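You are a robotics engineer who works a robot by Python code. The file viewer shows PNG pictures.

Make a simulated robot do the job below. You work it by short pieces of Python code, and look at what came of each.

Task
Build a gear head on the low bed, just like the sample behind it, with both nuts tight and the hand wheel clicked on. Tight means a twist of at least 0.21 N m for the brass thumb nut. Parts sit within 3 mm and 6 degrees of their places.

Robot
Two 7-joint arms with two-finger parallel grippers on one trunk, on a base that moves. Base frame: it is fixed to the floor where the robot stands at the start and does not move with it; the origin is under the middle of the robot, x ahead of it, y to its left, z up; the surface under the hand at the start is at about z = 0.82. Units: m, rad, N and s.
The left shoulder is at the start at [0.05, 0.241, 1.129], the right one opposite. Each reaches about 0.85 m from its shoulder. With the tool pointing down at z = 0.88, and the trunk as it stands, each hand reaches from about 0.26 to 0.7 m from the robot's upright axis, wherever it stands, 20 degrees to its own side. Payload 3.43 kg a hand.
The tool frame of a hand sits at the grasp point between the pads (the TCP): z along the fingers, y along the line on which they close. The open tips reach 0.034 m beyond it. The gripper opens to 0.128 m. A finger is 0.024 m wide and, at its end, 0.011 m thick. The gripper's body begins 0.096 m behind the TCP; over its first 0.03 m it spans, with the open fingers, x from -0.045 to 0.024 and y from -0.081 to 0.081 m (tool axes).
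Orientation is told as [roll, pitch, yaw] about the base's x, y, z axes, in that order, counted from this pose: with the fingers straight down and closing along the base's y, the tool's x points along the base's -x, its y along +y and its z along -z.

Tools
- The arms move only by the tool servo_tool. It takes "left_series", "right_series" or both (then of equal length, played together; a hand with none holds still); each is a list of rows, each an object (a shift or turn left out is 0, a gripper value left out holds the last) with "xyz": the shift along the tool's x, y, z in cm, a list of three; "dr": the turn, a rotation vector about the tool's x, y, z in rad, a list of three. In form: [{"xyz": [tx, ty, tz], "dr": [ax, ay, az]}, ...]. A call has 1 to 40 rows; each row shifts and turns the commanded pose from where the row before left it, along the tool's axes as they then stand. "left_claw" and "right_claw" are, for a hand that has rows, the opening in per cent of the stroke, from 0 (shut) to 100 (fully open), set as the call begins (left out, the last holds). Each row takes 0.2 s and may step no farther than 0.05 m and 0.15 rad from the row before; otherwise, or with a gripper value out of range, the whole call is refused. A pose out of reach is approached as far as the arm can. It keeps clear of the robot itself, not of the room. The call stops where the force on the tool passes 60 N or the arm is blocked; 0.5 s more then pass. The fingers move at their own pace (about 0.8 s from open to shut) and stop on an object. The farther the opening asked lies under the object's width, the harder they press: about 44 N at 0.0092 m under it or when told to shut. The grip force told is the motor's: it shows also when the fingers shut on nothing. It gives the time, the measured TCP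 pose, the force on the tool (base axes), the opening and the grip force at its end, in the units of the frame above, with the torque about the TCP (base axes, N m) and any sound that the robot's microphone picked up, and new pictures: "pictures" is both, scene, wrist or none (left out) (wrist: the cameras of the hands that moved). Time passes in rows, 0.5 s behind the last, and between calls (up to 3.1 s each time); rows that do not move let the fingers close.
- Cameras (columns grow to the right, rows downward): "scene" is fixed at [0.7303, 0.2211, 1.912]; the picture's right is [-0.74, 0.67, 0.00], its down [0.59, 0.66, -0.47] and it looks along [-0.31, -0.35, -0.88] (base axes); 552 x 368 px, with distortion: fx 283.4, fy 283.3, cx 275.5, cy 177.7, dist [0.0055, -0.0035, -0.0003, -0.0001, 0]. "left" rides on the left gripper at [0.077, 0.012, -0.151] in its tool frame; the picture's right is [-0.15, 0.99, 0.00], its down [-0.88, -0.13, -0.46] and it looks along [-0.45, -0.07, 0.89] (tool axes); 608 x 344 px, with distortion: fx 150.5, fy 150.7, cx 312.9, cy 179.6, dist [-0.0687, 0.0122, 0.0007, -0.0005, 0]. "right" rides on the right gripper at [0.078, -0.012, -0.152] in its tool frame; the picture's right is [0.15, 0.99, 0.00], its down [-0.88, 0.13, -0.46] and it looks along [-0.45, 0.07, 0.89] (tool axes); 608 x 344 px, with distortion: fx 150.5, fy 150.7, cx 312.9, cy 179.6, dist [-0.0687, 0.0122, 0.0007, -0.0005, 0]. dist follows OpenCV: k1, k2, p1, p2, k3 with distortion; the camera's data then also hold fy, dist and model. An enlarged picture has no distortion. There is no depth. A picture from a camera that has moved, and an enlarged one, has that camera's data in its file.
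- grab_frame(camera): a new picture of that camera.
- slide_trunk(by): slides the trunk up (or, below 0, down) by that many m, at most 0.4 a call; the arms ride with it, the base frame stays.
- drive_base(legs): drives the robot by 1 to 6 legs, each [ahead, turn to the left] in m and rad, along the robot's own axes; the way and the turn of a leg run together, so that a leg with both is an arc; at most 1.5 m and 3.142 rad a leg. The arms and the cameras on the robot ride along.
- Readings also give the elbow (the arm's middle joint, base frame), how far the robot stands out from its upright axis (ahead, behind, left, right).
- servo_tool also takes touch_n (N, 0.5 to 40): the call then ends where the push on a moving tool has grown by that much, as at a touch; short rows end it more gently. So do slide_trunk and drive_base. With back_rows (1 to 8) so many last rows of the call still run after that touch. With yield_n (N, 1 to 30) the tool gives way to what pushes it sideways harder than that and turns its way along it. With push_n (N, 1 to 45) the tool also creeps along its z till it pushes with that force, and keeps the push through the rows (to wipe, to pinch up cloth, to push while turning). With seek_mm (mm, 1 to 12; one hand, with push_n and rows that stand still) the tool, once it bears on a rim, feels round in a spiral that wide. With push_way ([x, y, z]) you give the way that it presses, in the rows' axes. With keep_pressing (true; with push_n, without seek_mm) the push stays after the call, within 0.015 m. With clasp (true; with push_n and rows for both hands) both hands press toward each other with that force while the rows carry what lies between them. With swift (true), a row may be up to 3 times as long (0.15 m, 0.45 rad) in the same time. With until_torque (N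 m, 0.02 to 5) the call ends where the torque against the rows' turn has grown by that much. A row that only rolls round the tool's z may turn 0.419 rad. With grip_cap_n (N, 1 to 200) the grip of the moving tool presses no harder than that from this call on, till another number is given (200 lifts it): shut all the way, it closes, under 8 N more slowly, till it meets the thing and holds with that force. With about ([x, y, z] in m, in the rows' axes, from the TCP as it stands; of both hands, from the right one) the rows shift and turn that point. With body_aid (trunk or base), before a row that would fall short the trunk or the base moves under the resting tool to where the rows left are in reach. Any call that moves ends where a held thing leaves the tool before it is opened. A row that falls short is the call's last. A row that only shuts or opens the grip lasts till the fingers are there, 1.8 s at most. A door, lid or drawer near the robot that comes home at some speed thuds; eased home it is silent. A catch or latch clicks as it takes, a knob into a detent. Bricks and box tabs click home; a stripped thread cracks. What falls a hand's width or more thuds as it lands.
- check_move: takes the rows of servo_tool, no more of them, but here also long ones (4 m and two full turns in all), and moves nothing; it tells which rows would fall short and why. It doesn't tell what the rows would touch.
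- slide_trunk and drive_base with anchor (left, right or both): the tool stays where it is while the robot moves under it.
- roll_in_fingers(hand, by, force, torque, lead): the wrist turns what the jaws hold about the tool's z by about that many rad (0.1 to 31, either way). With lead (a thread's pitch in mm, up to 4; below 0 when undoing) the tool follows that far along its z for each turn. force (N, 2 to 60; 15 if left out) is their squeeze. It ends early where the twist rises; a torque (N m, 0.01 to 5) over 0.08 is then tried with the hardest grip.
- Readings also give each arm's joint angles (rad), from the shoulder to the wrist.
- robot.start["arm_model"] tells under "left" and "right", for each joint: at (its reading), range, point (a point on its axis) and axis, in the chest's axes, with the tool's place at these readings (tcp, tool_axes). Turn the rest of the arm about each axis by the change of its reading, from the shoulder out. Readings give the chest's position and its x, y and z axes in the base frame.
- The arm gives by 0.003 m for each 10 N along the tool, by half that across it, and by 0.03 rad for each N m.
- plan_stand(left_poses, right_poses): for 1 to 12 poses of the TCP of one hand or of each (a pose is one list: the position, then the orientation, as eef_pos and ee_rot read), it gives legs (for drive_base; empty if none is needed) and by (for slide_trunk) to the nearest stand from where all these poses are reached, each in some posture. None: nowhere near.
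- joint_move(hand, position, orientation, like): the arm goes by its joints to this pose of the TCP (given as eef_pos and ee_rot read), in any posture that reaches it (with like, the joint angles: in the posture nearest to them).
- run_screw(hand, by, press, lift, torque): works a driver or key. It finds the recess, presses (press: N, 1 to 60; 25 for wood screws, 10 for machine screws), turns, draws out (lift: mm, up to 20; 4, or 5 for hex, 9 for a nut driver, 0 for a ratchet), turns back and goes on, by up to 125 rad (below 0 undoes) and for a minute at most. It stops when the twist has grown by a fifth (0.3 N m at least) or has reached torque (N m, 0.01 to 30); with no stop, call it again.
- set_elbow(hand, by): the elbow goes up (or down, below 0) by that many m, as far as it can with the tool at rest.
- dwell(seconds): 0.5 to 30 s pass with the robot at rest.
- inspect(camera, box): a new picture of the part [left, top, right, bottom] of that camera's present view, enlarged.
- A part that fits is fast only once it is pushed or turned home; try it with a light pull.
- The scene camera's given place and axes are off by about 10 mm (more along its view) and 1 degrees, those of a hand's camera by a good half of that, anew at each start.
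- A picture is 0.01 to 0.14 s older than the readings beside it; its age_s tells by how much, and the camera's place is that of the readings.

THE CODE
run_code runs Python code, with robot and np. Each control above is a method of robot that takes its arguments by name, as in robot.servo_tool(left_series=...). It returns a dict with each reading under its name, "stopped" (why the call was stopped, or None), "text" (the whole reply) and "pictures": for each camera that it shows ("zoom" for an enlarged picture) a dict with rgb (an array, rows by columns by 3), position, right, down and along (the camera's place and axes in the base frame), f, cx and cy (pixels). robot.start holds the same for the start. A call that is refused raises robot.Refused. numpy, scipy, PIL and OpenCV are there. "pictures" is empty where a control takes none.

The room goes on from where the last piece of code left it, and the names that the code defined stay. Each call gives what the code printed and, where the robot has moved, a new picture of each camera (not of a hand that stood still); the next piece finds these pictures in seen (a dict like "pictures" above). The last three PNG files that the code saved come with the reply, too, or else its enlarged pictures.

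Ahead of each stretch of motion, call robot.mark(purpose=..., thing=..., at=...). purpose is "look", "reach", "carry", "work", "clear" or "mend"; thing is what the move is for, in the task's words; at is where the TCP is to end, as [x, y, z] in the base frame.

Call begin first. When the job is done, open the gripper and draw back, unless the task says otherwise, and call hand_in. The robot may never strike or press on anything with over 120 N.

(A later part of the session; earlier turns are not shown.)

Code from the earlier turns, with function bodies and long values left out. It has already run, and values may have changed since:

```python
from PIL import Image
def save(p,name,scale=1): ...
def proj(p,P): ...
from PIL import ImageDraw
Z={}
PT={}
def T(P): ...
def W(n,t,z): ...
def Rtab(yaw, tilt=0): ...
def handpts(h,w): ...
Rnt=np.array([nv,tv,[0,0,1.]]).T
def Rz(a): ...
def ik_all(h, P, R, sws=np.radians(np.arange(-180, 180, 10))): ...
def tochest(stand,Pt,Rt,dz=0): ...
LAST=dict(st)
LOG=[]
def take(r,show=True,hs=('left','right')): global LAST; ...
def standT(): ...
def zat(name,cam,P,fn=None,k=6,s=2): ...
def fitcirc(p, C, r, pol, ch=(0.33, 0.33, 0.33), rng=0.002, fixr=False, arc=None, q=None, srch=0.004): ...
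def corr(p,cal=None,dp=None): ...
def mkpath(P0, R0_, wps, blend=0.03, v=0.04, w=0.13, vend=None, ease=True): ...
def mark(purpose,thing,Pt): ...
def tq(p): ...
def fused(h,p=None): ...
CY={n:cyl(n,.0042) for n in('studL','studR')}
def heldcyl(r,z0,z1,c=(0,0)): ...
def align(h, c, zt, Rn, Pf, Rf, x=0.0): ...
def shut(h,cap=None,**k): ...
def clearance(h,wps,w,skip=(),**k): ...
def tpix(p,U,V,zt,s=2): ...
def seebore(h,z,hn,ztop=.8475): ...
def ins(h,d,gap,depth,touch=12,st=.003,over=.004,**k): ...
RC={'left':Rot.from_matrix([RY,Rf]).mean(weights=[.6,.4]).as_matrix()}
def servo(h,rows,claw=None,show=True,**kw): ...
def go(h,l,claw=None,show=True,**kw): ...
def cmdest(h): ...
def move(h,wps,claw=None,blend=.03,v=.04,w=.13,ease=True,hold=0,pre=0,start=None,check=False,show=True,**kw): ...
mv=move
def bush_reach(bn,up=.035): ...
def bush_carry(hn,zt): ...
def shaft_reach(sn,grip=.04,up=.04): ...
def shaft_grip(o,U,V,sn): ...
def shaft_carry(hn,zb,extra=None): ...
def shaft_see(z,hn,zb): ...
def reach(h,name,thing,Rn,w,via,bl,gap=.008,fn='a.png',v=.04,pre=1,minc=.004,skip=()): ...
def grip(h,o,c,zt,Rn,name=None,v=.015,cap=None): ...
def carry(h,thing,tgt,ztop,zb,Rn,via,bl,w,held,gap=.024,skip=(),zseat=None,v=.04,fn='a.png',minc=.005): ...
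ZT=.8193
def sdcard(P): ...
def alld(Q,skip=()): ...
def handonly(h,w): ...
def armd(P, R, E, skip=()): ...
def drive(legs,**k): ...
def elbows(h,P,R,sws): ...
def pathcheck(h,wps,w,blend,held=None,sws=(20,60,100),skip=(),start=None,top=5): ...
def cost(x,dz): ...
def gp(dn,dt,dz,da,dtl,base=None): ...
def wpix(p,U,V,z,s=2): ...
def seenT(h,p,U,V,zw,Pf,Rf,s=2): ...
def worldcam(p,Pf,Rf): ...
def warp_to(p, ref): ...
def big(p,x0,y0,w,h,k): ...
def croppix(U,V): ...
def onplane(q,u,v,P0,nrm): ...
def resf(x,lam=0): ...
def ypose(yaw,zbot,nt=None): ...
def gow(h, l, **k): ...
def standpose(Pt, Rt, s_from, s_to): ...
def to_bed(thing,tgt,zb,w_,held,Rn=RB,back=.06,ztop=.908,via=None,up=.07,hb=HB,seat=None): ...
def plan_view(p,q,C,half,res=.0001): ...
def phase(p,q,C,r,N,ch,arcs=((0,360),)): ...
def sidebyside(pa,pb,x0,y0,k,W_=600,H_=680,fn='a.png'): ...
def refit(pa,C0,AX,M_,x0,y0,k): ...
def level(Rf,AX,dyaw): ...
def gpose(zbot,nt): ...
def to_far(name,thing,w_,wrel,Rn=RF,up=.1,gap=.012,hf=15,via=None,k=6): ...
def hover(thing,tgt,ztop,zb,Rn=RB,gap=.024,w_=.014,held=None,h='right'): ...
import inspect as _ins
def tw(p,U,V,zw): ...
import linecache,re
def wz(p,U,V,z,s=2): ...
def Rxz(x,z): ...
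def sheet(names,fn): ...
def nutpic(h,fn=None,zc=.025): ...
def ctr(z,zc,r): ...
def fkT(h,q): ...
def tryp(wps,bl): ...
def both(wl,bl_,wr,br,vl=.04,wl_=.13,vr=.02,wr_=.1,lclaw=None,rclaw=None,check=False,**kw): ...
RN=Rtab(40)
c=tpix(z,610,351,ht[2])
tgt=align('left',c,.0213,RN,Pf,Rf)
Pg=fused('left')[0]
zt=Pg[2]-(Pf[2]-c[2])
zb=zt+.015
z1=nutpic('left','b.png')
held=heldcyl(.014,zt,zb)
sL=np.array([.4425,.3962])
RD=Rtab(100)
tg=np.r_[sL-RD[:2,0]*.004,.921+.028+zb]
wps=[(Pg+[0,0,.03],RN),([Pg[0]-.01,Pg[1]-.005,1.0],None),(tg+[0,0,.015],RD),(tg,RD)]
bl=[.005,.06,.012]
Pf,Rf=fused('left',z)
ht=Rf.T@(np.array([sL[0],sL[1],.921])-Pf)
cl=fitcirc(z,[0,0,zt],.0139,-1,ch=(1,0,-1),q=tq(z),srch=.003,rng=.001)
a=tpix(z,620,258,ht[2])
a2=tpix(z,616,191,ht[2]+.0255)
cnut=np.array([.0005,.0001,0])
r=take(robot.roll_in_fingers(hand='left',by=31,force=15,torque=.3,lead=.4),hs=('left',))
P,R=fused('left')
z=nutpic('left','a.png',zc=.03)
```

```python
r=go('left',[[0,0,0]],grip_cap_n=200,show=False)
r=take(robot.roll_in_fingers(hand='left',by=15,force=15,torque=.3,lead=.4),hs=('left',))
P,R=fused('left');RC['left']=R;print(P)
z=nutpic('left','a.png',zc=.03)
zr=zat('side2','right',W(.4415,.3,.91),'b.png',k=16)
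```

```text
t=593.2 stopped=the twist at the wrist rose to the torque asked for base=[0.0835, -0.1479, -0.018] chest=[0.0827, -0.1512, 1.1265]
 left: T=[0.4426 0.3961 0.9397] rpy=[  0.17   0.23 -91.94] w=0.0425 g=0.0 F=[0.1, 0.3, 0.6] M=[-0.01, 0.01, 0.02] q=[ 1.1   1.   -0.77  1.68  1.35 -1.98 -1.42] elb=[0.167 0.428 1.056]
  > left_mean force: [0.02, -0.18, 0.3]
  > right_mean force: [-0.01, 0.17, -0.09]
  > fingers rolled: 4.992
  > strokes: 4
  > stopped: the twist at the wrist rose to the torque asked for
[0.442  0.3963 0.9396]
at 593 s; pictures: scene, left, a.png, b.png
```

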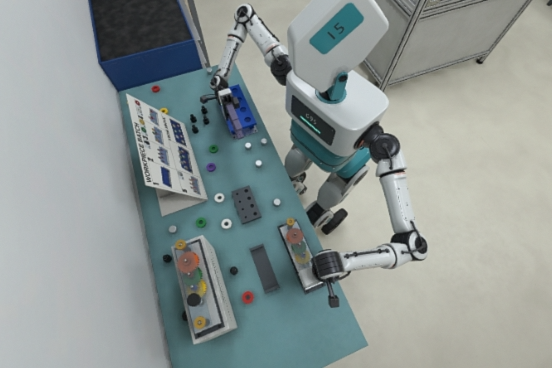

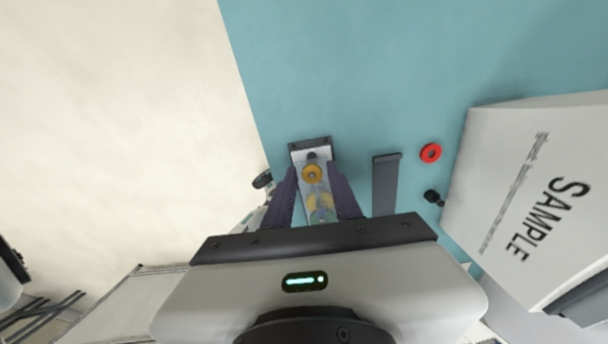

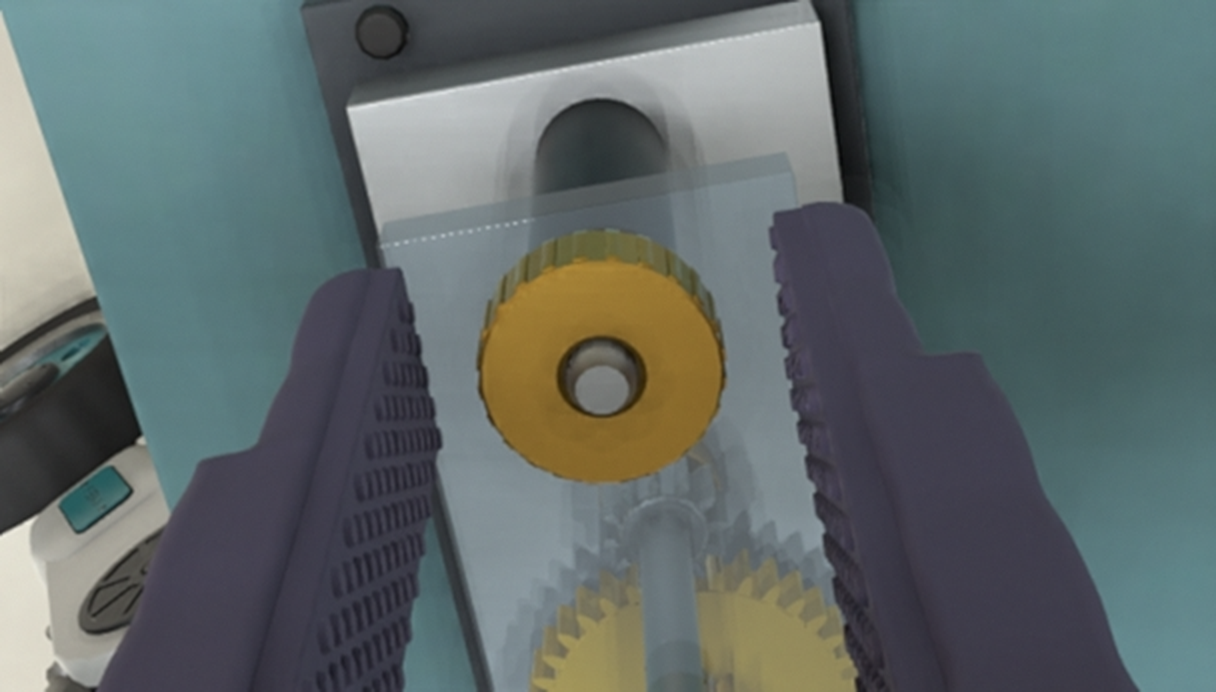

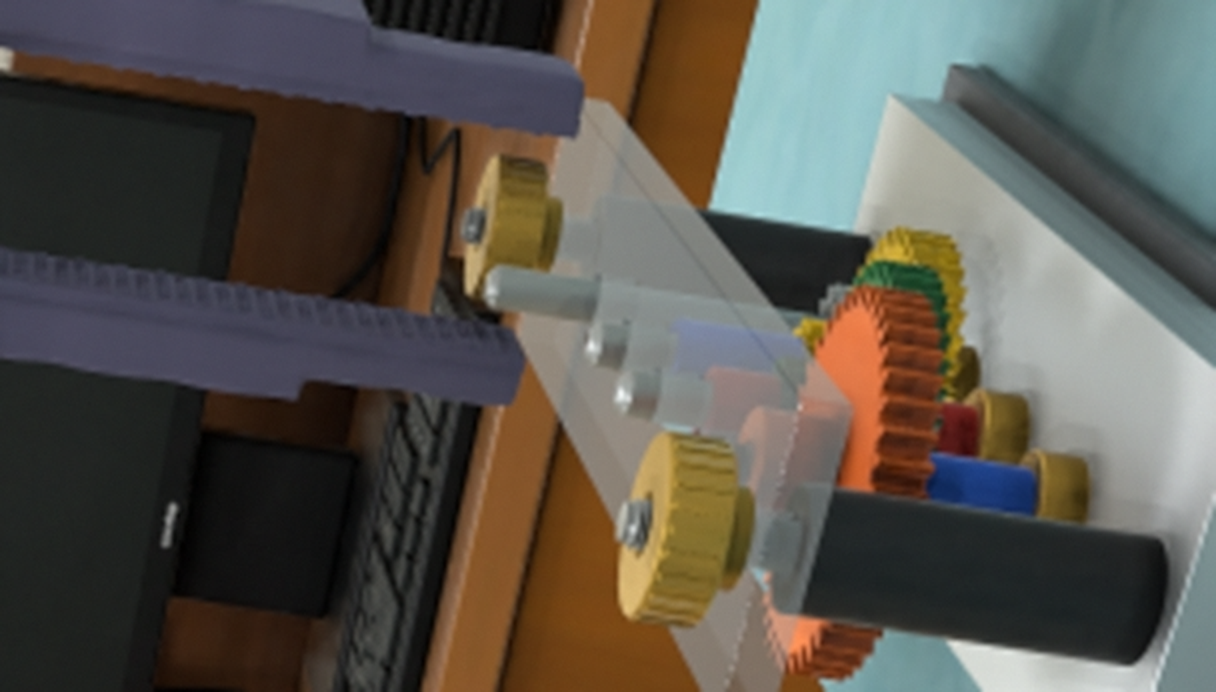

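```python
CY['nutL']=[.4422,.3962,.0142,.9195]
sheet(['y1w','y2w','smp_w','l10_w'],'a.png')
zw=zat('wheel_s','scene',PT['wheel'],'b.png',k=6)
H=handpts('left',.042);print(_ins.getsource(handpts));print(len(H))
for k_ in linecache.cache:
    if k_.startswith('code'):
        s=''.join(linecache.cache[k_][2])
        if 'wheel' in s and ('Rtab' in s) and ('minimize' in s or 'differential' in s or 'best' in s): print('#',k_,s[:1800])
```

```text
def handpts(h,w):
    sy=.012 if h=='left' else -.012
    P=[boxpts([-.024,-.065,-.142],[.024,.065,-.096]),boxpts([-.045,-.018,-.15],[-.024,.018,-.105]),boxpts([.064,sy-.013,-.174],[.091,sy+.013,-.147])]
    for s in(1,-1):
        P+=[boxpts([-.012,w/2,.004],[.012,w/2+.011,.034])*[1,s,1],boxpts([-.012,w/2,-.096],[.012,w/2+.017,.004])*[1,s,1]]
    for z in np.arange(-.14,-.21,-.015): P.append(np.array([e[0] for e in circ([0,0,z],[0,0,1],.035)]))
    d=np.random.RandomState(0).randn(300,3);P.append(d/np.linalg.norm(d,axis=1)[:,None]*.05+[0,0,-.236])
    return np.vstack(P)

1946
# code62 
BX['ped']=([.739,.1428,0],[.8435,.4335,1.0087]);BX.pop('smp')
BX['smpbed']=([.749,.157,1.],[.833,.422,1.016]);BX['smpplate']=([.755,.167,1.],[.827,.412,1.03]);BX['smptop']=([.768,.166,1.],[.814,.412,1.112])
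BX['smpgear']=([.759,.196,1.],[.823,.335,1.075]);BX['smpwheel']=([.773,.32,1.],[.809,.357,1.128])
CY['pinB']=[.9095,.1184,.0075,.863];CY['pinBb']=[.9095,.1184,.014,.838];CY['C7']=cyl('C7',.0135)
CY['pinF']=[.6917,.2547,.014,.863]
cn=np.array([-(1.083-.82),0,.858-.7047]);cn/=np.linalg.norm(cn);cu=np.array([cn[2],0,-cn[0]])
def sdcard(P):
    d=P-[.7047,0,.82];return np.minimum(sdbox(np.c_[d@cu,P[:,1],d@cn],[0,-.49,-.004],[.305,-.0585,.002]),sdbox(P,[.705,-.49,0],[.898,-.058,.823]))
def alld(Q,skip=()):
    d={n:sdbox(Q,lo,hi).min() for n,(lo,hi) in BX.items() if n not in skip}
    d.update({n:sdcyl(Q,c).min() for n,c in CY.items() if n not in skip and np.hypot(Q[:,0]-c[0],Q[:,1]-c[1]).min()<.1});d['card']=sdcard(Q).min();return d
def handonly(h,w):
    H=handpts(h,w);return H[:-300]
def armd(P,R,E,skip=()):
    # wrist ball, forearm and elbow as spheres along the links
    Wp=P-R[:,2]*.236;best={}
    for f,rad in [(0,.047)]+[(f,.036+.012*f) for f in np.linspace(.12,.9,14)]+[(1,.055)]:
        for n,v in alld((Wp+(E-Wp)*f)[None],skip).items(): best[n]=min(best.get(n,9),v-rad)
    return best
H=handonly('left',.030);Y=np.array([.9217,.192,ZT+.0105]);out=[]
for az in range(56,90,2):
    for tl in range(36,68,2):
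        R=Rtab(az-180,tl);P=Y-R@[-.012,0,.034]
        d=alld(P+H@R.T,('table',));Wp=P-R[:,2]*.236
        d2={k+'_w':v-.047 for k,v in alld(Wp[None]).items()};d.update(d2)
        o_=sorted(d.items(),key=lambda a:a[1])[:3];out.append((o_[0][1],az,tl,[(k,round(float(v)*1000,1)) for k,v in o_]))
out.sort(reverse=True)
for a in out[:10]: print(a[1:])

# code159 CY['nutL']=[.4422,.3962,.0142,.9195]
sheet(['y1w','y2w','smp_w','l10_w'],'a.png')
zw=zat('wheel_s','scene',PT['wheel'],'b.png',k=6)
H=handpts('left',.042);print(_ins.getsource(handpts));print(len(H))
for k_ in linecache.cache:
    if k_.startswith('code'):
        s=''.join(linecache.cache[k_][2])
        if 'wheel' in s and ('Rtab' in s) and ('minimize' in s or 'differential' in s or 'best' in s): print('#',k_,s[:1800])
at 593 s; pictures: a.png, b.png
```

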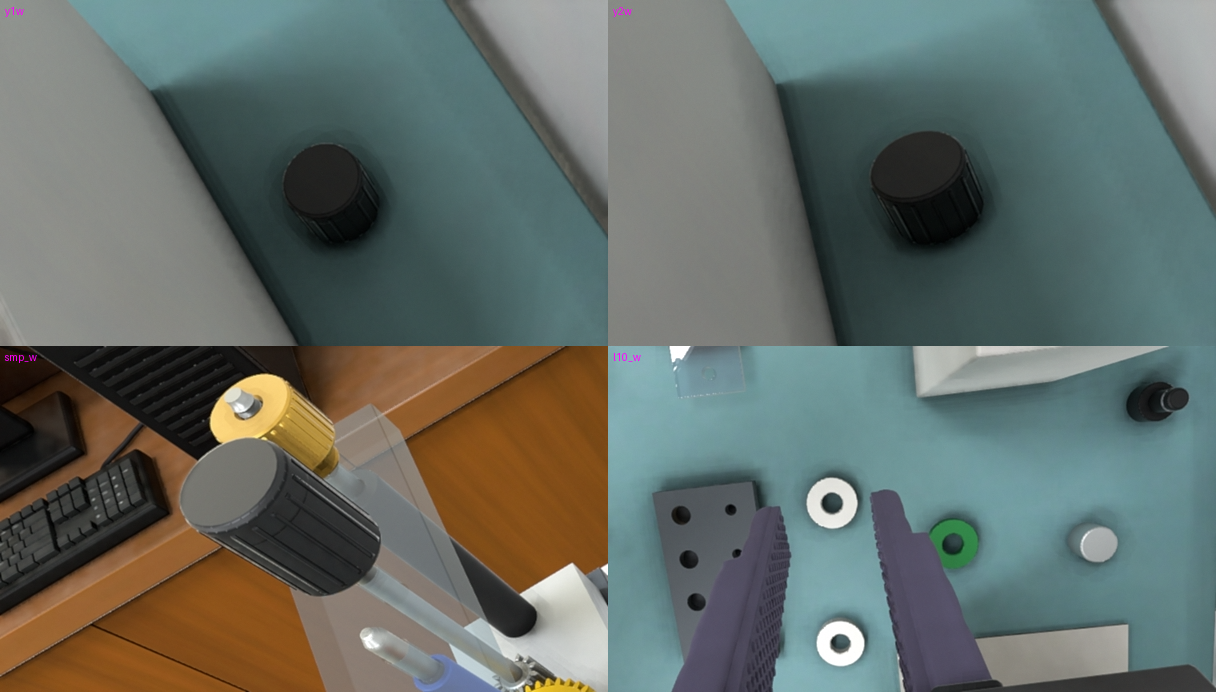

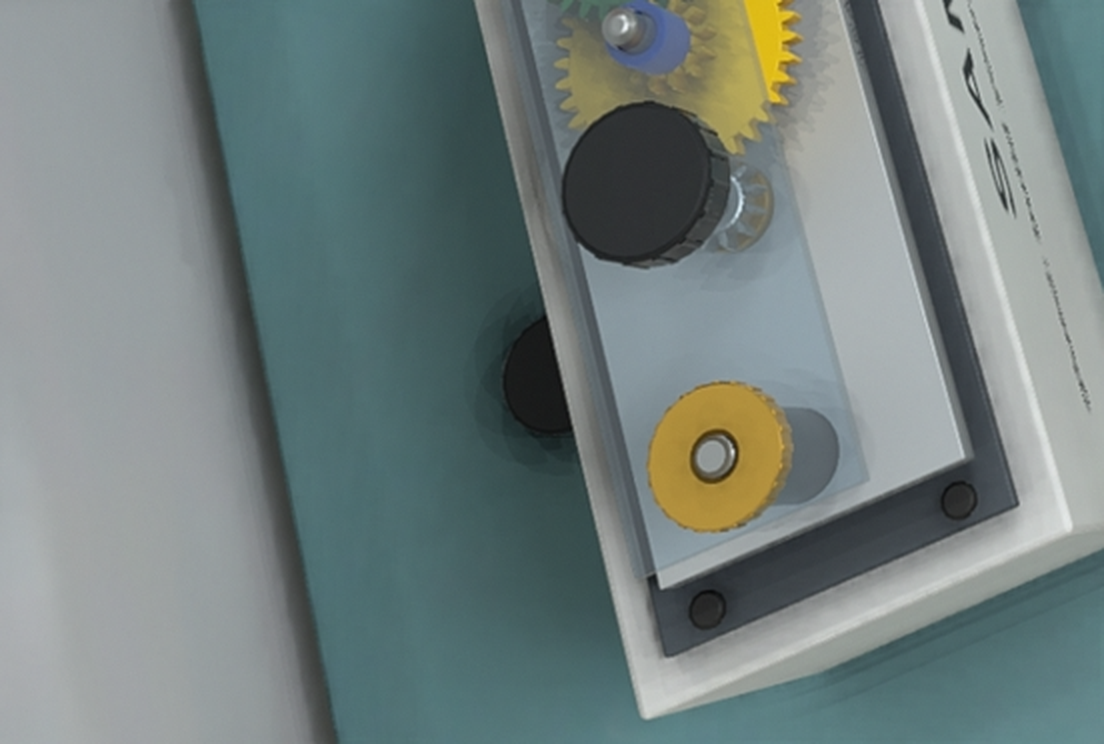

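```python
n0,t0,h0=standT()
zb_=zat('base','scene',W(n0,t0+.05,.1),'a.png',k=4)
im=Image.open('a.png');d_=ImageDraw.Draw(im);q_=corr(zb_);Rb=Rz(np.radians(h0))
for zz,col in((.07,(255,0,255)),):
    for y in(-.3,-.2,-.1,0,.1,.2,.3):
        uv=(proj(q_,[Rnt@(Rb@[x,y,zz]+[n0,t0,0]) for x in(-.3,.3)])+.5)*2-.5;d_.line([tuple(uv[0]),tuple(uv[1])],fill=col);d_.text(tuple(uv[0]),f'y{y}',fill=(255,0,0))
    for x in(-.3,-.2,-.1,0,.1,.2,.3):
        uv=(proj(q_,[Rnt@(Rb@[x,y,zz]+[n0,t0,0]) for y in(-.3,.3)])+.5)*2-.5;d_.line([tuple(uv[0]),tuple(uv[1])],fill=col);d_.text(tuple(uv[1]),f'x{x}',fill=(0,0,255))
im.save('a.png')
WH=T(PT['wheel']);out=[]
for w_ in(.042,):
  H=handonly('left',w_)
  for zc in(.024,.027):
    for az in range(-102,-87,1):
        for tl in range(58,80,2):
            R=Rtab(az+180,tl)
            low=min((R@[x,0,.034-zc])[2] for x in(-.012,.012))
            G=np.array([WH[0],WH[1],ZT+.003-low]);P=G-R@[0,0,zc]
            d=alld(P+H[np.abs(H[:,2]-.034)>.02]@R.T);d.update({k+'_t':v for k,v in alld(P+H@R.T,('table',)).items()});Wp=P-R[:,2]*.236
            d.update({k+'_w':v-.047 for k,v in alld(Wp[None]).items()})
            o_=sorted(d.items(),key=lambda a:a[1])[:4];out.append((o_[0][1],zc,az,tl,round(G[2]-ZT,4),[(k,round(float(v)*1000,1)) for k,v in o_]))
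out.sort(reverse=True)
for a in out[:6]+[a for a in out if a[1]==.024][:5]: print(a[1:])
```

```text
(0.027, -94, 72, np.float64(0.0166), [('ped', 7.6), ('ped_t', 7.6), ('wall', 7.7), ('wall_t', 7.7)])
(0.027, -94, 74, np.float64(0.0165), [('wall', 7.6), ('wall_t', 7.6), ('ped', 7.7), ('ped_t', 7.7)])
(0.027, -94, 70, np.float64(0.0167), [('ped', 7.6), ('ped_t', 7.6), ('wall', 7.7), ('wall_t', 7.7)])
(0.027, -94, 68, np.float64(0.0167), [('ped', 7.5), ('ped_t', 7.5), ('wall', 7.8), ('wall_t', 7.8)])
(0.024, -94, 74, np.float64(0.0173), [('ped', 7.5), ('ped_t', 7.5), ('wall', 7.8), ('wall_t', 7.8)])
(0.024, -94, 72, np.float64(0.0175), [('ped', 7.4), ('ped_t', 7.4), ('wall', 7.9), ('wall_t', 7.9)])
(0.024, -94, 74, np.float64(0.0173), [('ped', 7.5), ('ped_t', 7.5), ('wall', 7.8), ('wall_t', 7.8)])
(0.024, -94, 72, np.float64(0.0175), [('ped', 7.4), ('ped_t', 7.4), ('wall', 7.9), ('wall_t', 7.9)])
(0.024, -94, 70, np.float64(0.0177), [('ped', 7.4), ('ped_t', 7.4), ('wall', 7.9), ('wall_t', 7.9)])
(0.024, -93, 74, np.float64(0.0173), [('ped', 7.2), ('ped_t', 7.2), ('table', 9.6), ('wall', 10.6)])
(0.024, -93, 72, np.float64(0.0175), [('ped', 7.1), ('ped_t', 7.1), ('table', 10.4), ('wall', 10.7)])
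at 593 s; pictures: a.png
```

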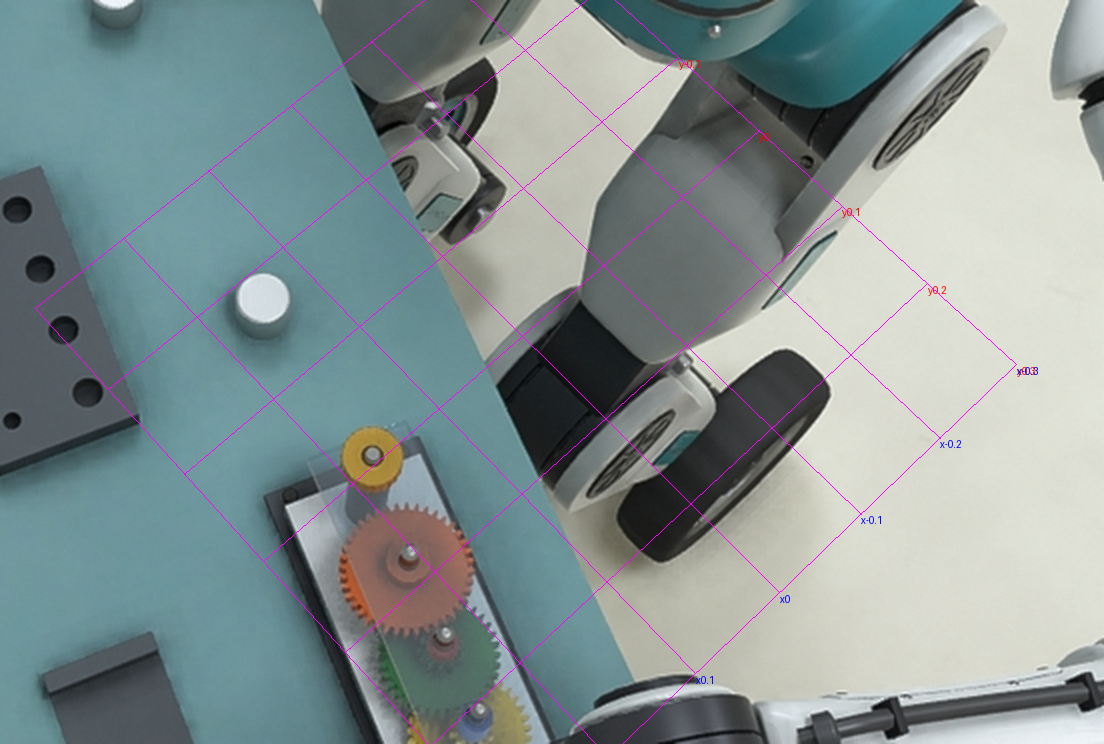

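```python
save(Z['r_stool'],'a.png',2)
RW=Rtab(86.5,72);ZC=.025;G=np.array([WH[0],WH[1],ZT+.017]);PW=G-RW@[0,0,ZC]
S1=np.array([.4417,.3396]);
def test(stand,dz=0):
    res=[]
    poses=[(PW,RW),(PW+[0,.13,.03],RW),([.80,.52,.97],RW)]+[(np.r_[S1,zz]-Rtab(20,72)@[0,0,ZC],Rtab(20,72)) for zz in(.97,.925)]
    for P_,R_ in poses:
        Pc,Rc_=tochest(stand,P_,R_,dz);s=[a for a in ik_all('left',Pc,Rc_,np.radians(np.arange(40,141,10))) if a[1][5]<0]
        if not s: res.append(None);continue
        b_=max(s,key=lambda a:a[2]);res.append((round(b_[0]),round(float(b_[2]),2),round(float(b_[1][3]),2)))
    return res
for hd in(-75,-65,-55,-45):
    for t_ in(.5,.56,.62): print(hd,t_,test((.13,t_,hd)))
```

```text
-75 0.5 [(120, 0.64, 0.85), (110, 0.39, 0.64), (130, 0.29, 1.35), (120, 0.35, 2.16), (90, 0.34, 2.11)]
-75 0.56 [(130, 0.71, 0.89), (120, 0.51, 0.83), (140, 0.38, 1.48), (110, 0.43, 2.08), (110, 0.48, 2.03)]
-75 0.62 [(130, 0.8, 0.87), (120, 0.62, 0.93), (140, 0.5, 1.57), (120, 0.55, 1.96), (120, 0.57, 1.91)]
-65 0.5 [(130, 0.67, 0.83), (110, 0.46, 0.73), (130, 0.43, 1.42), (110, 0.43, 2.09), (110, 0.48, 2.04)]
-65 0.56 [(130, 0.77, 0.83), (120, 0.6, 0.86), (130, 0.52, 1.52), (120, 0.54, 1.98), (110, 0.53, 1.93)]
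-65 0.62 [(130, 0.72, 0.76), (130, 0.66, 0.92), (130, 0.62, 1.58), (120, 0.59, 1.83), (120, 0.6, 1.78)]
-55 0.5 [(130, 0.67, 0.7), (120, 0.51, 0.69), (120, 0.53, 1.42), (120, 0.48, 1.97), (110, 0.52, 1.92)]
-55 0.56 [(130, 0.61, 0.65), (120, 0.62, 0.79), (130, 0.65, 1.5), (120, 0.55, 1.84), (120, 0.55, 1.79)]
-55 0.62 [(120, 0.45, 0.48), (130, 0.7, 0.81), (130, 0.77, 1.54), (120, 0.59, 1.67), (120, 0.59, 1.62)]
-45 0.5 [(110, 0.32, 0.35), (120, 0.48, 0.51), (120, 0.62, 1.37), (120, 0.48, 1.82), (110, 0.5, 1.77)]
-45 0.56 [None, (120, 0.55, 0.59), (130, 0.7, 1.42), (120, 0.53, 1.66), (120, 0.53, 1.61)]
-45 0.62 [None, (120, 0.53, 0.56), (130, 0.81, 1.44), (120, 0.55, 1.47), (120, 0.55, 1.42)]
at 593 s; pictures: a.png
```

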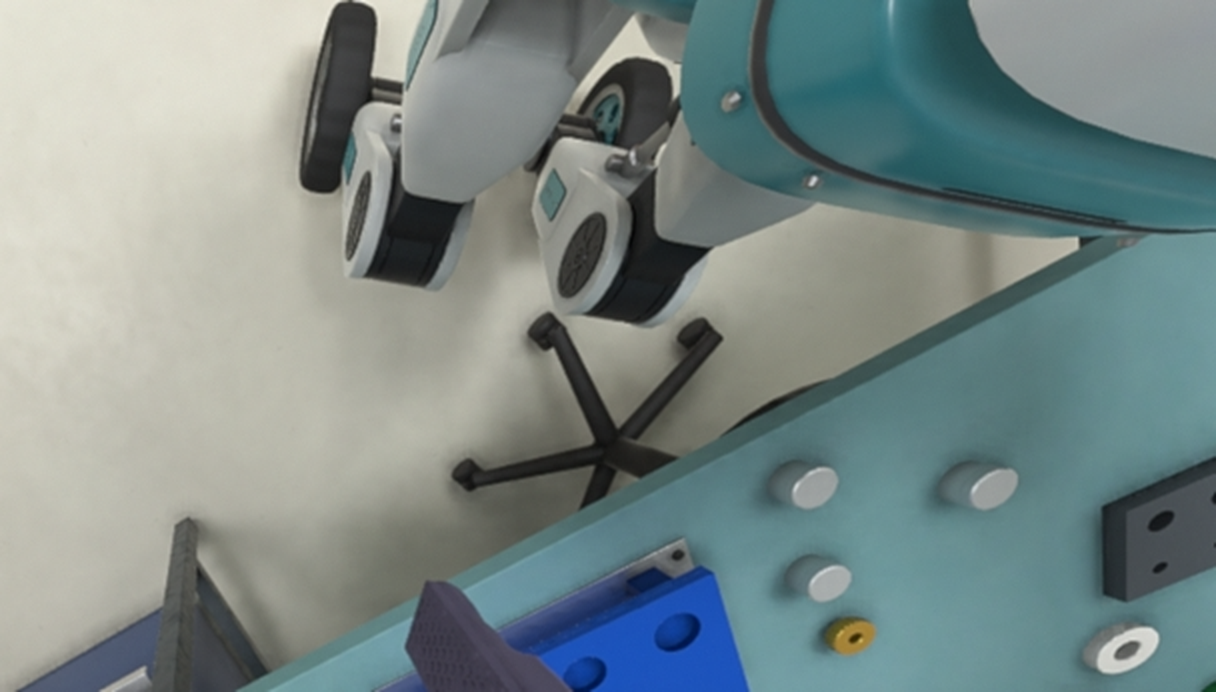

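```python
zs_=Z['r_stool']
for nm,(U,V,zz) in dict(c1=(542,328,.04),c2=(692,334,.04),c3=(466,475,.04),ctr=(612,448,.1),foot=(186,520,.03),wheelR=(330,190,.1),wheelR2=(358,5,.1),wheelL=(660,65,.1)).items(): print(nm,wz(zs_,U,V,zz))
for zz in(.35,.4,.45): print(zz,'kneeR',wz(zs_,350,275,zz),wz(zs_,440,290,zz),'kneeL',wz(zs_,570,315,zz),wz(zs_,660,325,zz))
zl_=zat('leg','left',W(.45,.6,.1),'a.png',k=3)
print([ (np.round(l['time_s']),l['robot x, y, heading']) for l in LOG[::12]])
```

```text
c1 [ 0.4223 -0.0712  0.04  ]
c2 [0.5648 0.1374 0.04  ]
c3 [ 0.5853 -0.2723  0.04  ]
ctr [ 0.6505 -0.0546  0.1   ]
foot [ 0.3851 -0.7562  0.03  ]
wheelR [ 0.0625 -0.2919  0.1   ]
wheelR2 [-0.1004 -0.1657  0.1   ]
wheelL [0.176  0.1545 0.1   ]
0.35 kneeR [ 0.1558 -0.3571  0.35  ] [ 0.2292 -0.2712  0.35  ] kneeL [ 0.3411 -0.1457  0.35  ] [ 0.4121 -0.0545  0.35  ]
0.4 kneeR [ 0.1516 -0.3653  0.4   ] [ 0.2212 -0.2839  0.4   ] kneeL [ 0.3271 -0.1651  0.4   ] [ 0.3943 -0.0787  0.4   ]
0.45 kneeR [ 0.1475 -0.3734  0.45  ] [ 0.2131 -0.2966  0.45  ] kneeL [ 0.3131 -0.1845  0.45  ] [ 0.3765 -0.103   0.45  ]
[(np.float64(2.0), [-0.0062, 0.0016, -0.661]), (np.float64(39.0), [-0.0062, 0.0016, -0.663]), (np.float64(69.0), [-0.0062, 0.0016, -0.663]), (np.float64(93.0), [-0.0062, 0.0016, -0.663]), (np.float64(124.0), [-0.0062, 0.0016, -0.663]), (np.float64(158.0), [0.0809, -0.1532, -1.07]), (np.float64(195.0), [0.0835, -0.1515, -0.086]), (np.float64(223.0), [0.0827, -0.1504, -0.119]), (np.float64(252.0), [0.0854, -0.1518, 0.463]), (np.float64(284.0), [0.0801, -0.1462, -0.101]), (np.float64(311.0), [0.0801, -0.1493, 0.476]), (np.float64(332.0), [0.0835, -0.1479, -0.018]), (np.float64(424.0), [0.0835, -0.1479, -0.018])]
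at 593 s; pictures: a.png
```

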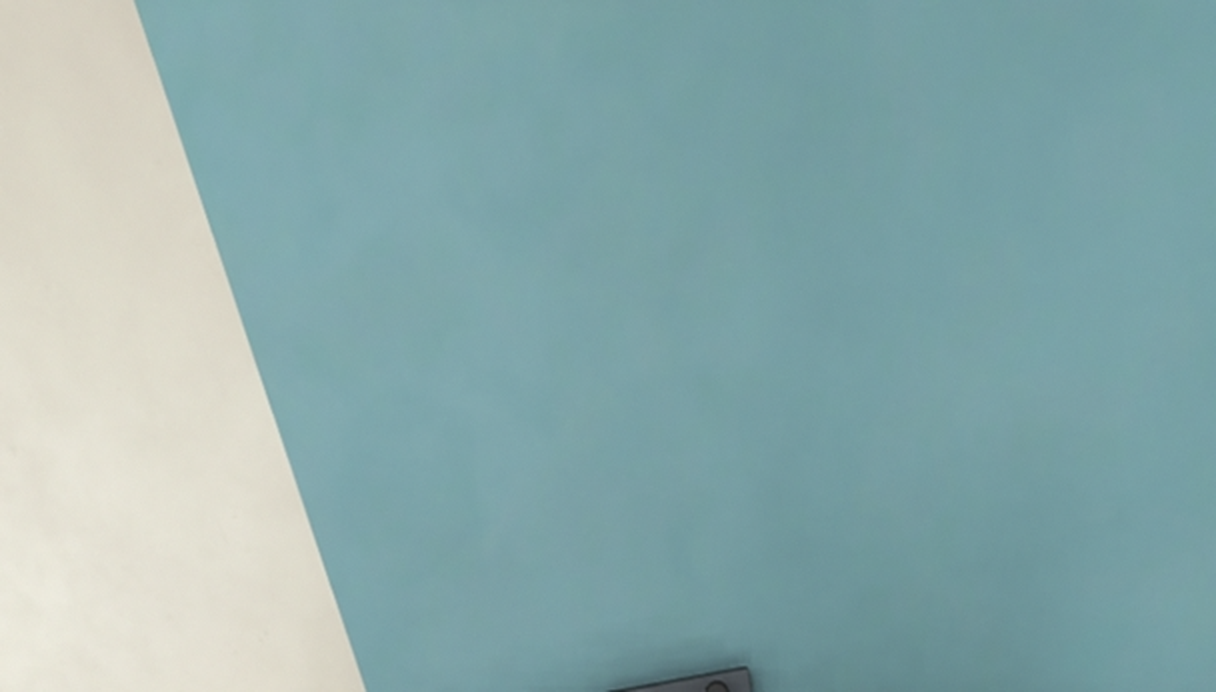

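```python
def rob(Pt): return Rz(np.radians(-h0))@(np.array(Pt)-[n0,t0,0])
for zz in(.6,.7,.75,.8,.85): print(zz,'hip disc',np.round(rob(wz(zb_,930,110,zz)),3),'hip rear',np.round(rob(wz(zb_,1000,30,zz)),3))
for zz in(.3,.35,.4): print(zz,'knee disc',np.round(rob(wz(zb_,630,455,zz)),3))
zb2=zat('base2','scene',W(n0-.08,t0+.08,.8),'a.png',k=3.5)
P,R=fused('left');Rb=Rz(np.radians(h0))
PTR=Rb@[.34,.33,1.02]+[n0,t0,0];RTR=Rtab(h0+45,0)
wps=[(P+[0,0,.012],R),(P+[0,0,.055],Rtab(-80)),((P+PTR)/2*[1,1,0]+[0,0,1.015],Rtab(-10)),(PTR,RTR)];bl=[.004,.02,.03]
print(PTR,pathcheck('left',wps,.042,bl,sws=(75,105)),len(mkpath(P,R,wps,bl,.04,.145)))
print(mv('left',wps,blend=bl,check=True,w=.145)['text'])
```

```text
0.6 hip disc [-0.121  0.173  0.6  ] hip rear [-0.201  0.164  0.6  ]
0.7 hip disc [-0.062  0.188  0.7  ] hip rear [-0.136  0.181  0.7  ]
0.75 hip disc [-0.033  0.196  0.75 ] hip rear [-0.104  0.189  0.75 ]
0.8 hip disc [-0.004  0.204  0.8  ] hip rear [-0.071  0.197  0.8  ]
0.85 hip disc [0.026 0.212 0.85 ] hip rear [-0.039  0.205  0.85 ]
0.3 knee disc [0.087 0.167 0.3  ]
0.35 knee disc [0.105 0.173 0.35 ]
0.4 knee disc [0.122 0.18  0.4  ]
[('nutL', 6.6, 0), ('cover2', 10.0, 0), ('studL', 16.3, 0), ('TL', 21.6, 0), ('S1', 44.6, 0)] of 70
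[0.3401 0.3157 1.02  ] 0.0066368262581818025 21
every row is in reach
at 593 s; pictures: scene, a.png
```

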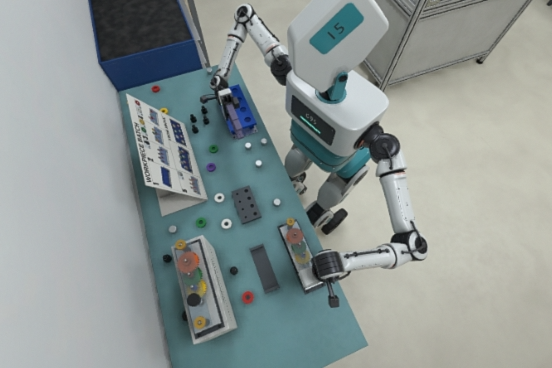

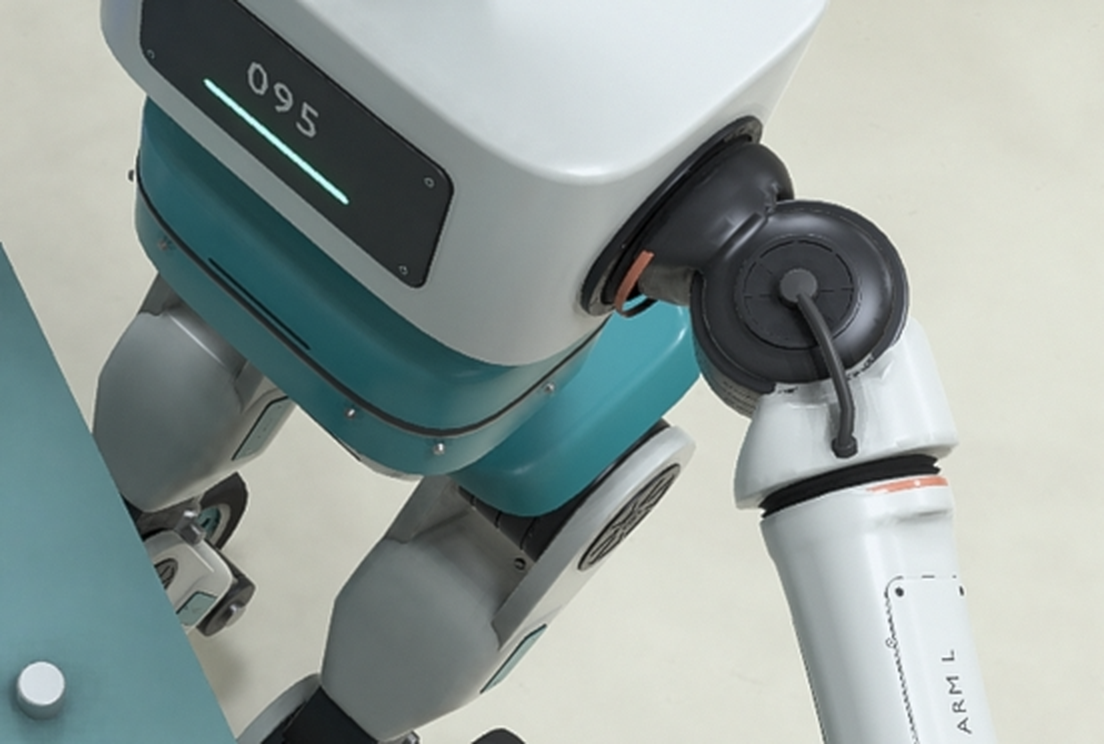

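```python
mark('clear','brass thumb nut',PTR)
r=mv('left',wps,blend=bl,v=.04,w=.145);assert r['stopped'] is None
mark('reach','hand wheel',PW)
r=drive([[0,np.radians(-89.3-standT()[2])]]);print(r['stands out'])
```

```text
t=597.8 stopped=None base=[0.0835, -0.1479, -0.018] chest=[0.0822, -0.1509, 1.1247]
 left: T=[0.3412 0.3165 1.0192] rpy=[-0.17 -0.23 64.76] w=0.0425 g=0.1 F=[-0.4, 0.6, 0.0] M=[-0.02, -0.02, 0.01] q=[ 1.68  1.3  -1.21  2.12  1.85 -1.94  1.67] elb=[0.092 0.44  1.14 ]
  > left joints allow a turn about the tool's z of: [4.538, -1.222]
  rows 21 err mm [0.5 1.1 0.2] deg [ 0.09 -0.25  0.22]
t=602.5 stopped=None base=[0.0823, -0.1495, -1.89] chest=[0.0822, -0.151, 1.1247]
 left: T=[ 0.4768 -0.4402  1.0202] rpy=[ -0.17  -0.06 -42.55] w=0.0425 g=0.0 F=[-0.4, 0.6, -0.5] M=[0.01, -0.05, 0.03] q=[ 1.67  1.3  -1.21  2.12  1.84 -1.94  1.66] elb=[ 0.672 -0.237  1.143]
 right: T=[-0.0715 -0.4381  1.0285] rpy=[-90.13   0.23  73.24] w=0.0414 g=0.0 F=[-0.1, -0.4, 0.2] M=[0.03, 0.02, 0.01] q=[ 1.09  1.86 -1.56  2.29  0.21  0.86 -0.59] elb=[-0.414 -0.124  1.156]
stand [  0.13   -0.111 -87.703]
[0.406, 0.28, 0.601, 0.602]
at 602 s; pictures: scene, right, left
```

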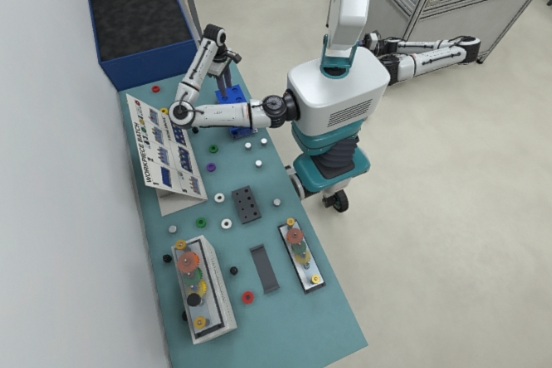

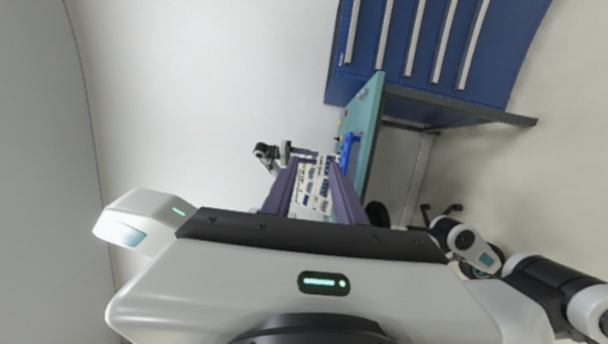

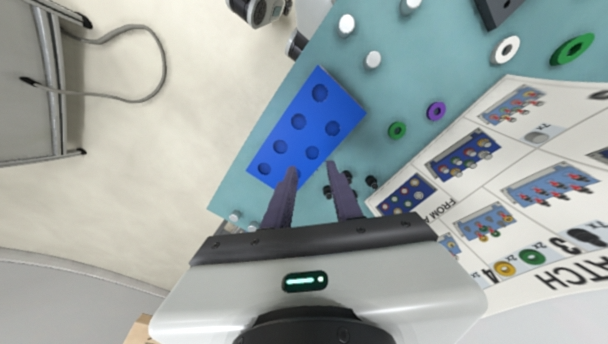

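```python
r=drive([[-.69,np.radians(-3.6)],[0,np.radians(22.5)]]);print(r['stands out'])
print(test(standT(),LAST['chest position'][2]-1.1286))
```

```text
t=612.6 stopped=stopped in leg 1: the robot was blocked (the scanner: something stands in the base's way); the commanded pose is now the measured one base=[0.2918, 0.4268, -1.956] chest=[0.2938, 0.428, 1.1257]
 left: T=[0.4482 0.1513 1.0194] rpy=[ -0.23  -0.11 -46.39] w=0.0425 g=0.0 F=[0.2, 0.0, -0.3] M=[0.0, 0.02, 0.0] q=[ 1.67  1.3  -1.21  2.12  1.84 -1.94  1.66] elb=[0.652 0.34  1.144]
 right: T=[-0.0997  0.1915  1.0276] rpy=[-90.07   0.23  69.17] w=0.0414 g=0.0 F=[-0.5, 0.1, -0.2] M=[0.04, -0.02, 0.02] q=[ 1.09  1.86 -1.56  2.29  0.21  0.86 -0.59] elb=[-0.421  0.528  1.159]
  > stops so far: 1
  > stopped in leg 1: the robot was blocked (the scanner: something stands in the base's way); the commanded pose is now the measured one
stand [  0.123   0.502 -91.485]
[0.406, 0.28, 0.601, 0.602]
[(130, 0.42, 0.6), None, (130, 0.1, 1.06), (120, 0.16, 2.16), (120, 0.13, 2.11)]
at 613 s; pictures: scene, right, left
```

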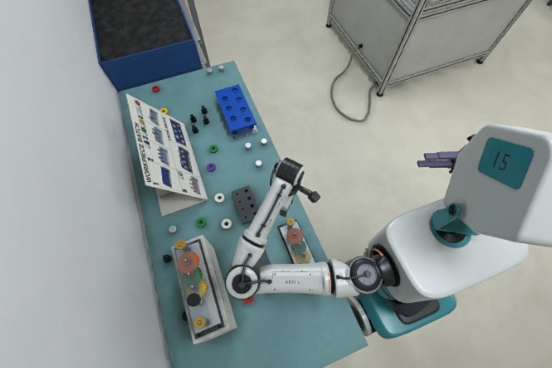

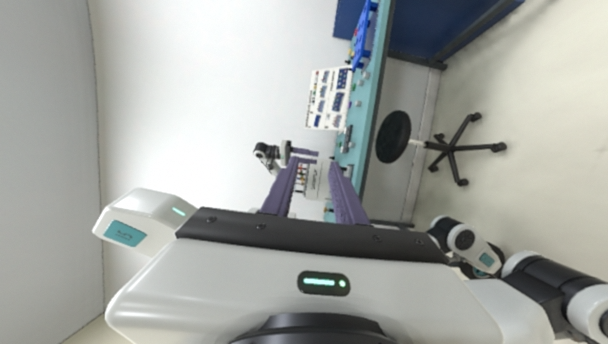

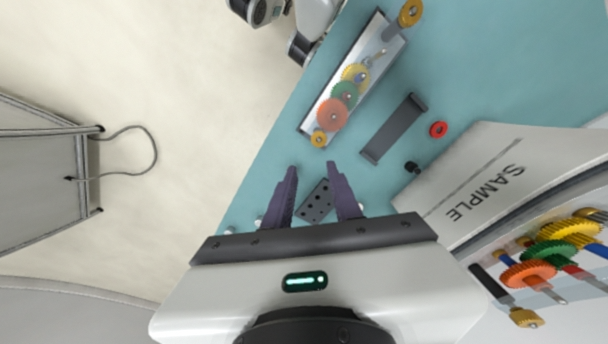

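```python
za=zat('foot_r','right',W(.35,.58,.1),'a.png',k=3.5)
zb3=zat('foot_s','scene',W(.28,.62,.4),'b.png',k=3.5)
for hd in(-75,-68,-62): print(hd,test((.123,.502,hd),LAST['chest position'][2]-1.1286))
```

```text
-75 [(120, 0.63, 0.8), (110, 0.37, 0.58), (130, 0.29, 1.32), (120, 0.36, 2.14), (110, 0.35, 2.09)]
-68 [(130, 0.64, 0.8), (110, 0.45, 0.66), (130, 0.39, 1.37), (110, 0.42, 2.09), (110, 0.47, 2.04)]
-62 [(130, 0.67, 0.75), (120, 0.46, 0.67), (130, 0.46, 1.4), (120, 0.45, 2.03), (110, 0.52, 1.98)]
at 613 s; pictures: a.png, b.png
```

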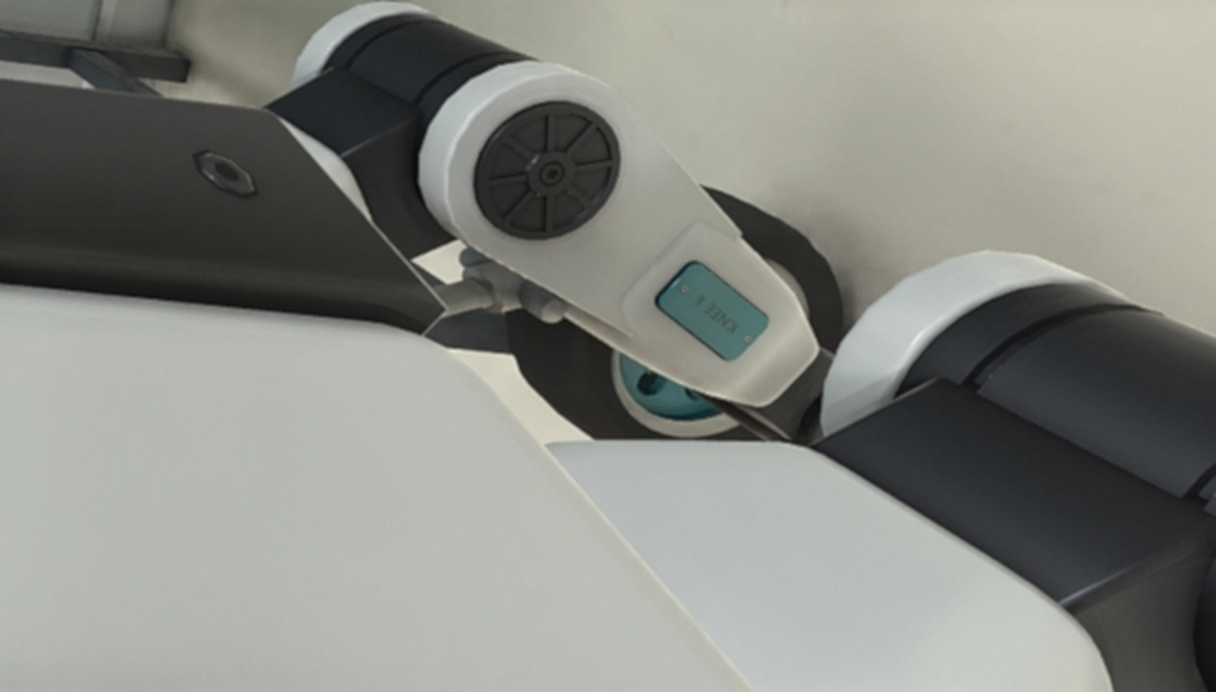

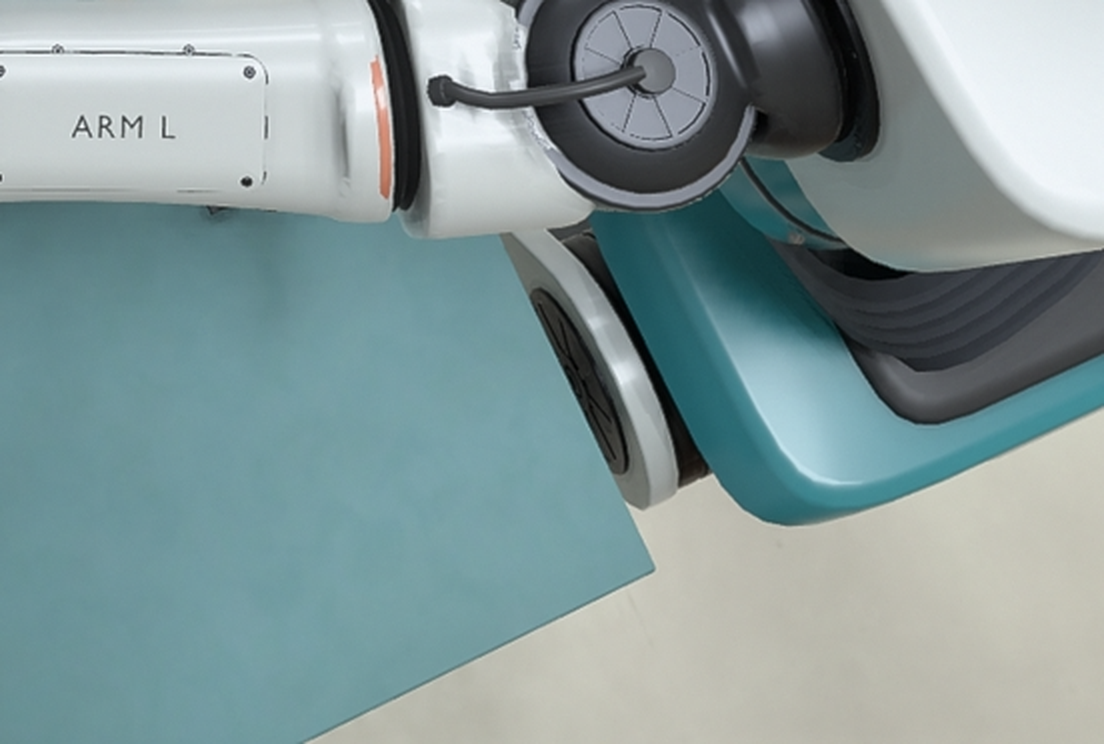

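```python
r=drive([[0,np.radians(24.5)]]);print(r['stands out'])
print(test(standT(),LAST['chest position'][2]-1.1286))
```

```text
t=614.5 stopped=None base=[0.2976, 0.4293, -1.538] chest=[0.2939, 0.428, 1.1257]
 left: T=[0.5633 0.3127 1.0194] rpy=[ -0.17  -0.11 -22.56] w=0.0425 g=0.0 F=[0.0, 0.7, -0.4] M=[-0.02, 0.02, 0.03] q=[ 1.67  1.3  -1.21  2.12  1.84 -1.94  1.66] elb=[0.679 0.568 1.14 ]
 right: T=[0.0454 0.1297 1.0276] rpy=[-90.13   0.23  93.07] w=0.0414 g=0.0 F=[-0.4, 0.1, 0.4] M=[0.0, -0.02, 0.01] q=[ 1.09  1.86 -1.56  2.29  0.21  0.86 -0.59] elb=[-0.382  0.308  1.159]
  > stops so far: 1
stand [  0.128   0.507 -67.535]
[0.406, 0.28, 0.601, 0.602]
[(130, 0.66, 0.84), (110, 0.46, 0.73), (130, 0.4, 1.41), (110, 0.42, 2.1), (110, 0.47, 2.05)]
at 614 s; pictures: scene, right, left
```

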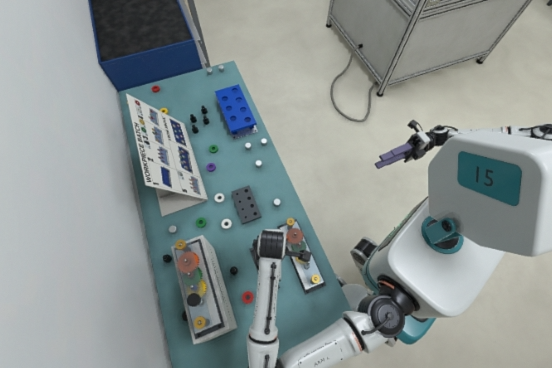

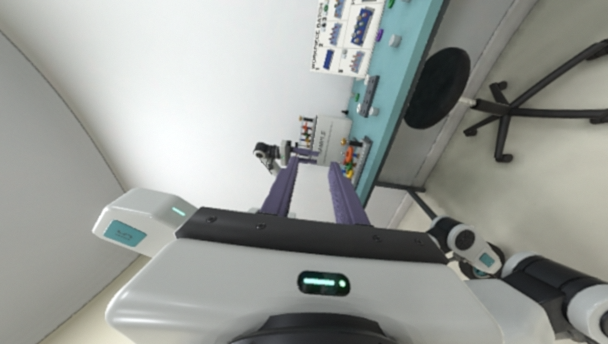

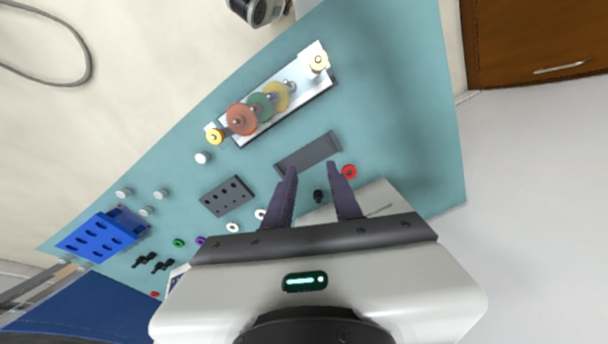

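```python
print(PW)
PE=np.array([.881,.482,.878])
wps=[([.66,.47,.995],Rtab(35,25)),([.80,.495,.935],Rtab(75,58)),(PE,RW)];bl=[.1,.06]
print(pathcheck('left',wps,.044,bl,sws=(90,110,135),top=6),len(mkpath(*fused('left'),wps,bl,.04,.14)))
print(mv('left',wps,blend=bl,check=True,w=.14)['text'])
w2=[([.889,.45,.868],RW),(PW+[0,.035,.004],RW),(PW,RW)]
print(pathcheck('left',w2,.044,[.02,.02],sws=(90,110,135),top=7,start=(PE,RW)))
print(mv('left',wps+w2,blend=bl+[.01,.02,.02],check=True,w=.14)['text'])
```

```text
[0.8892 0.3573 0.844 ]
[('ped', 3.8, 38), ('wall', 17.4, 62), ('smptop', 22.1, 23), ('wall_arm90', 30.3, 62), ('wall_arm110', 30.3, 62), ('wall_arm135', 30.3, 62)] of 63
0.0037502304655342433 19
every row is in reach
[('table', 2.8, 16), ('ped', 5.9, 1), ('wall', 9.2, 15), ('wall_arm90', 22.1, 15), ('wall_arm110', 22.1, 15), ('wall_arm135', 22.1, 15), ('table_arm90', 50.7, 16)] of 17
0.0028061688550836683
left hand would fall short: row 21, 22 (row 21: joint 1, 3 at its end (1 is at the shoulder); short by 0.007 m and 0.0 rad; another posture of the arm reaches the last pose; with body_aid the robot looks for a place from which the rows are in reach)
at 614 s; pictures: scene
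```

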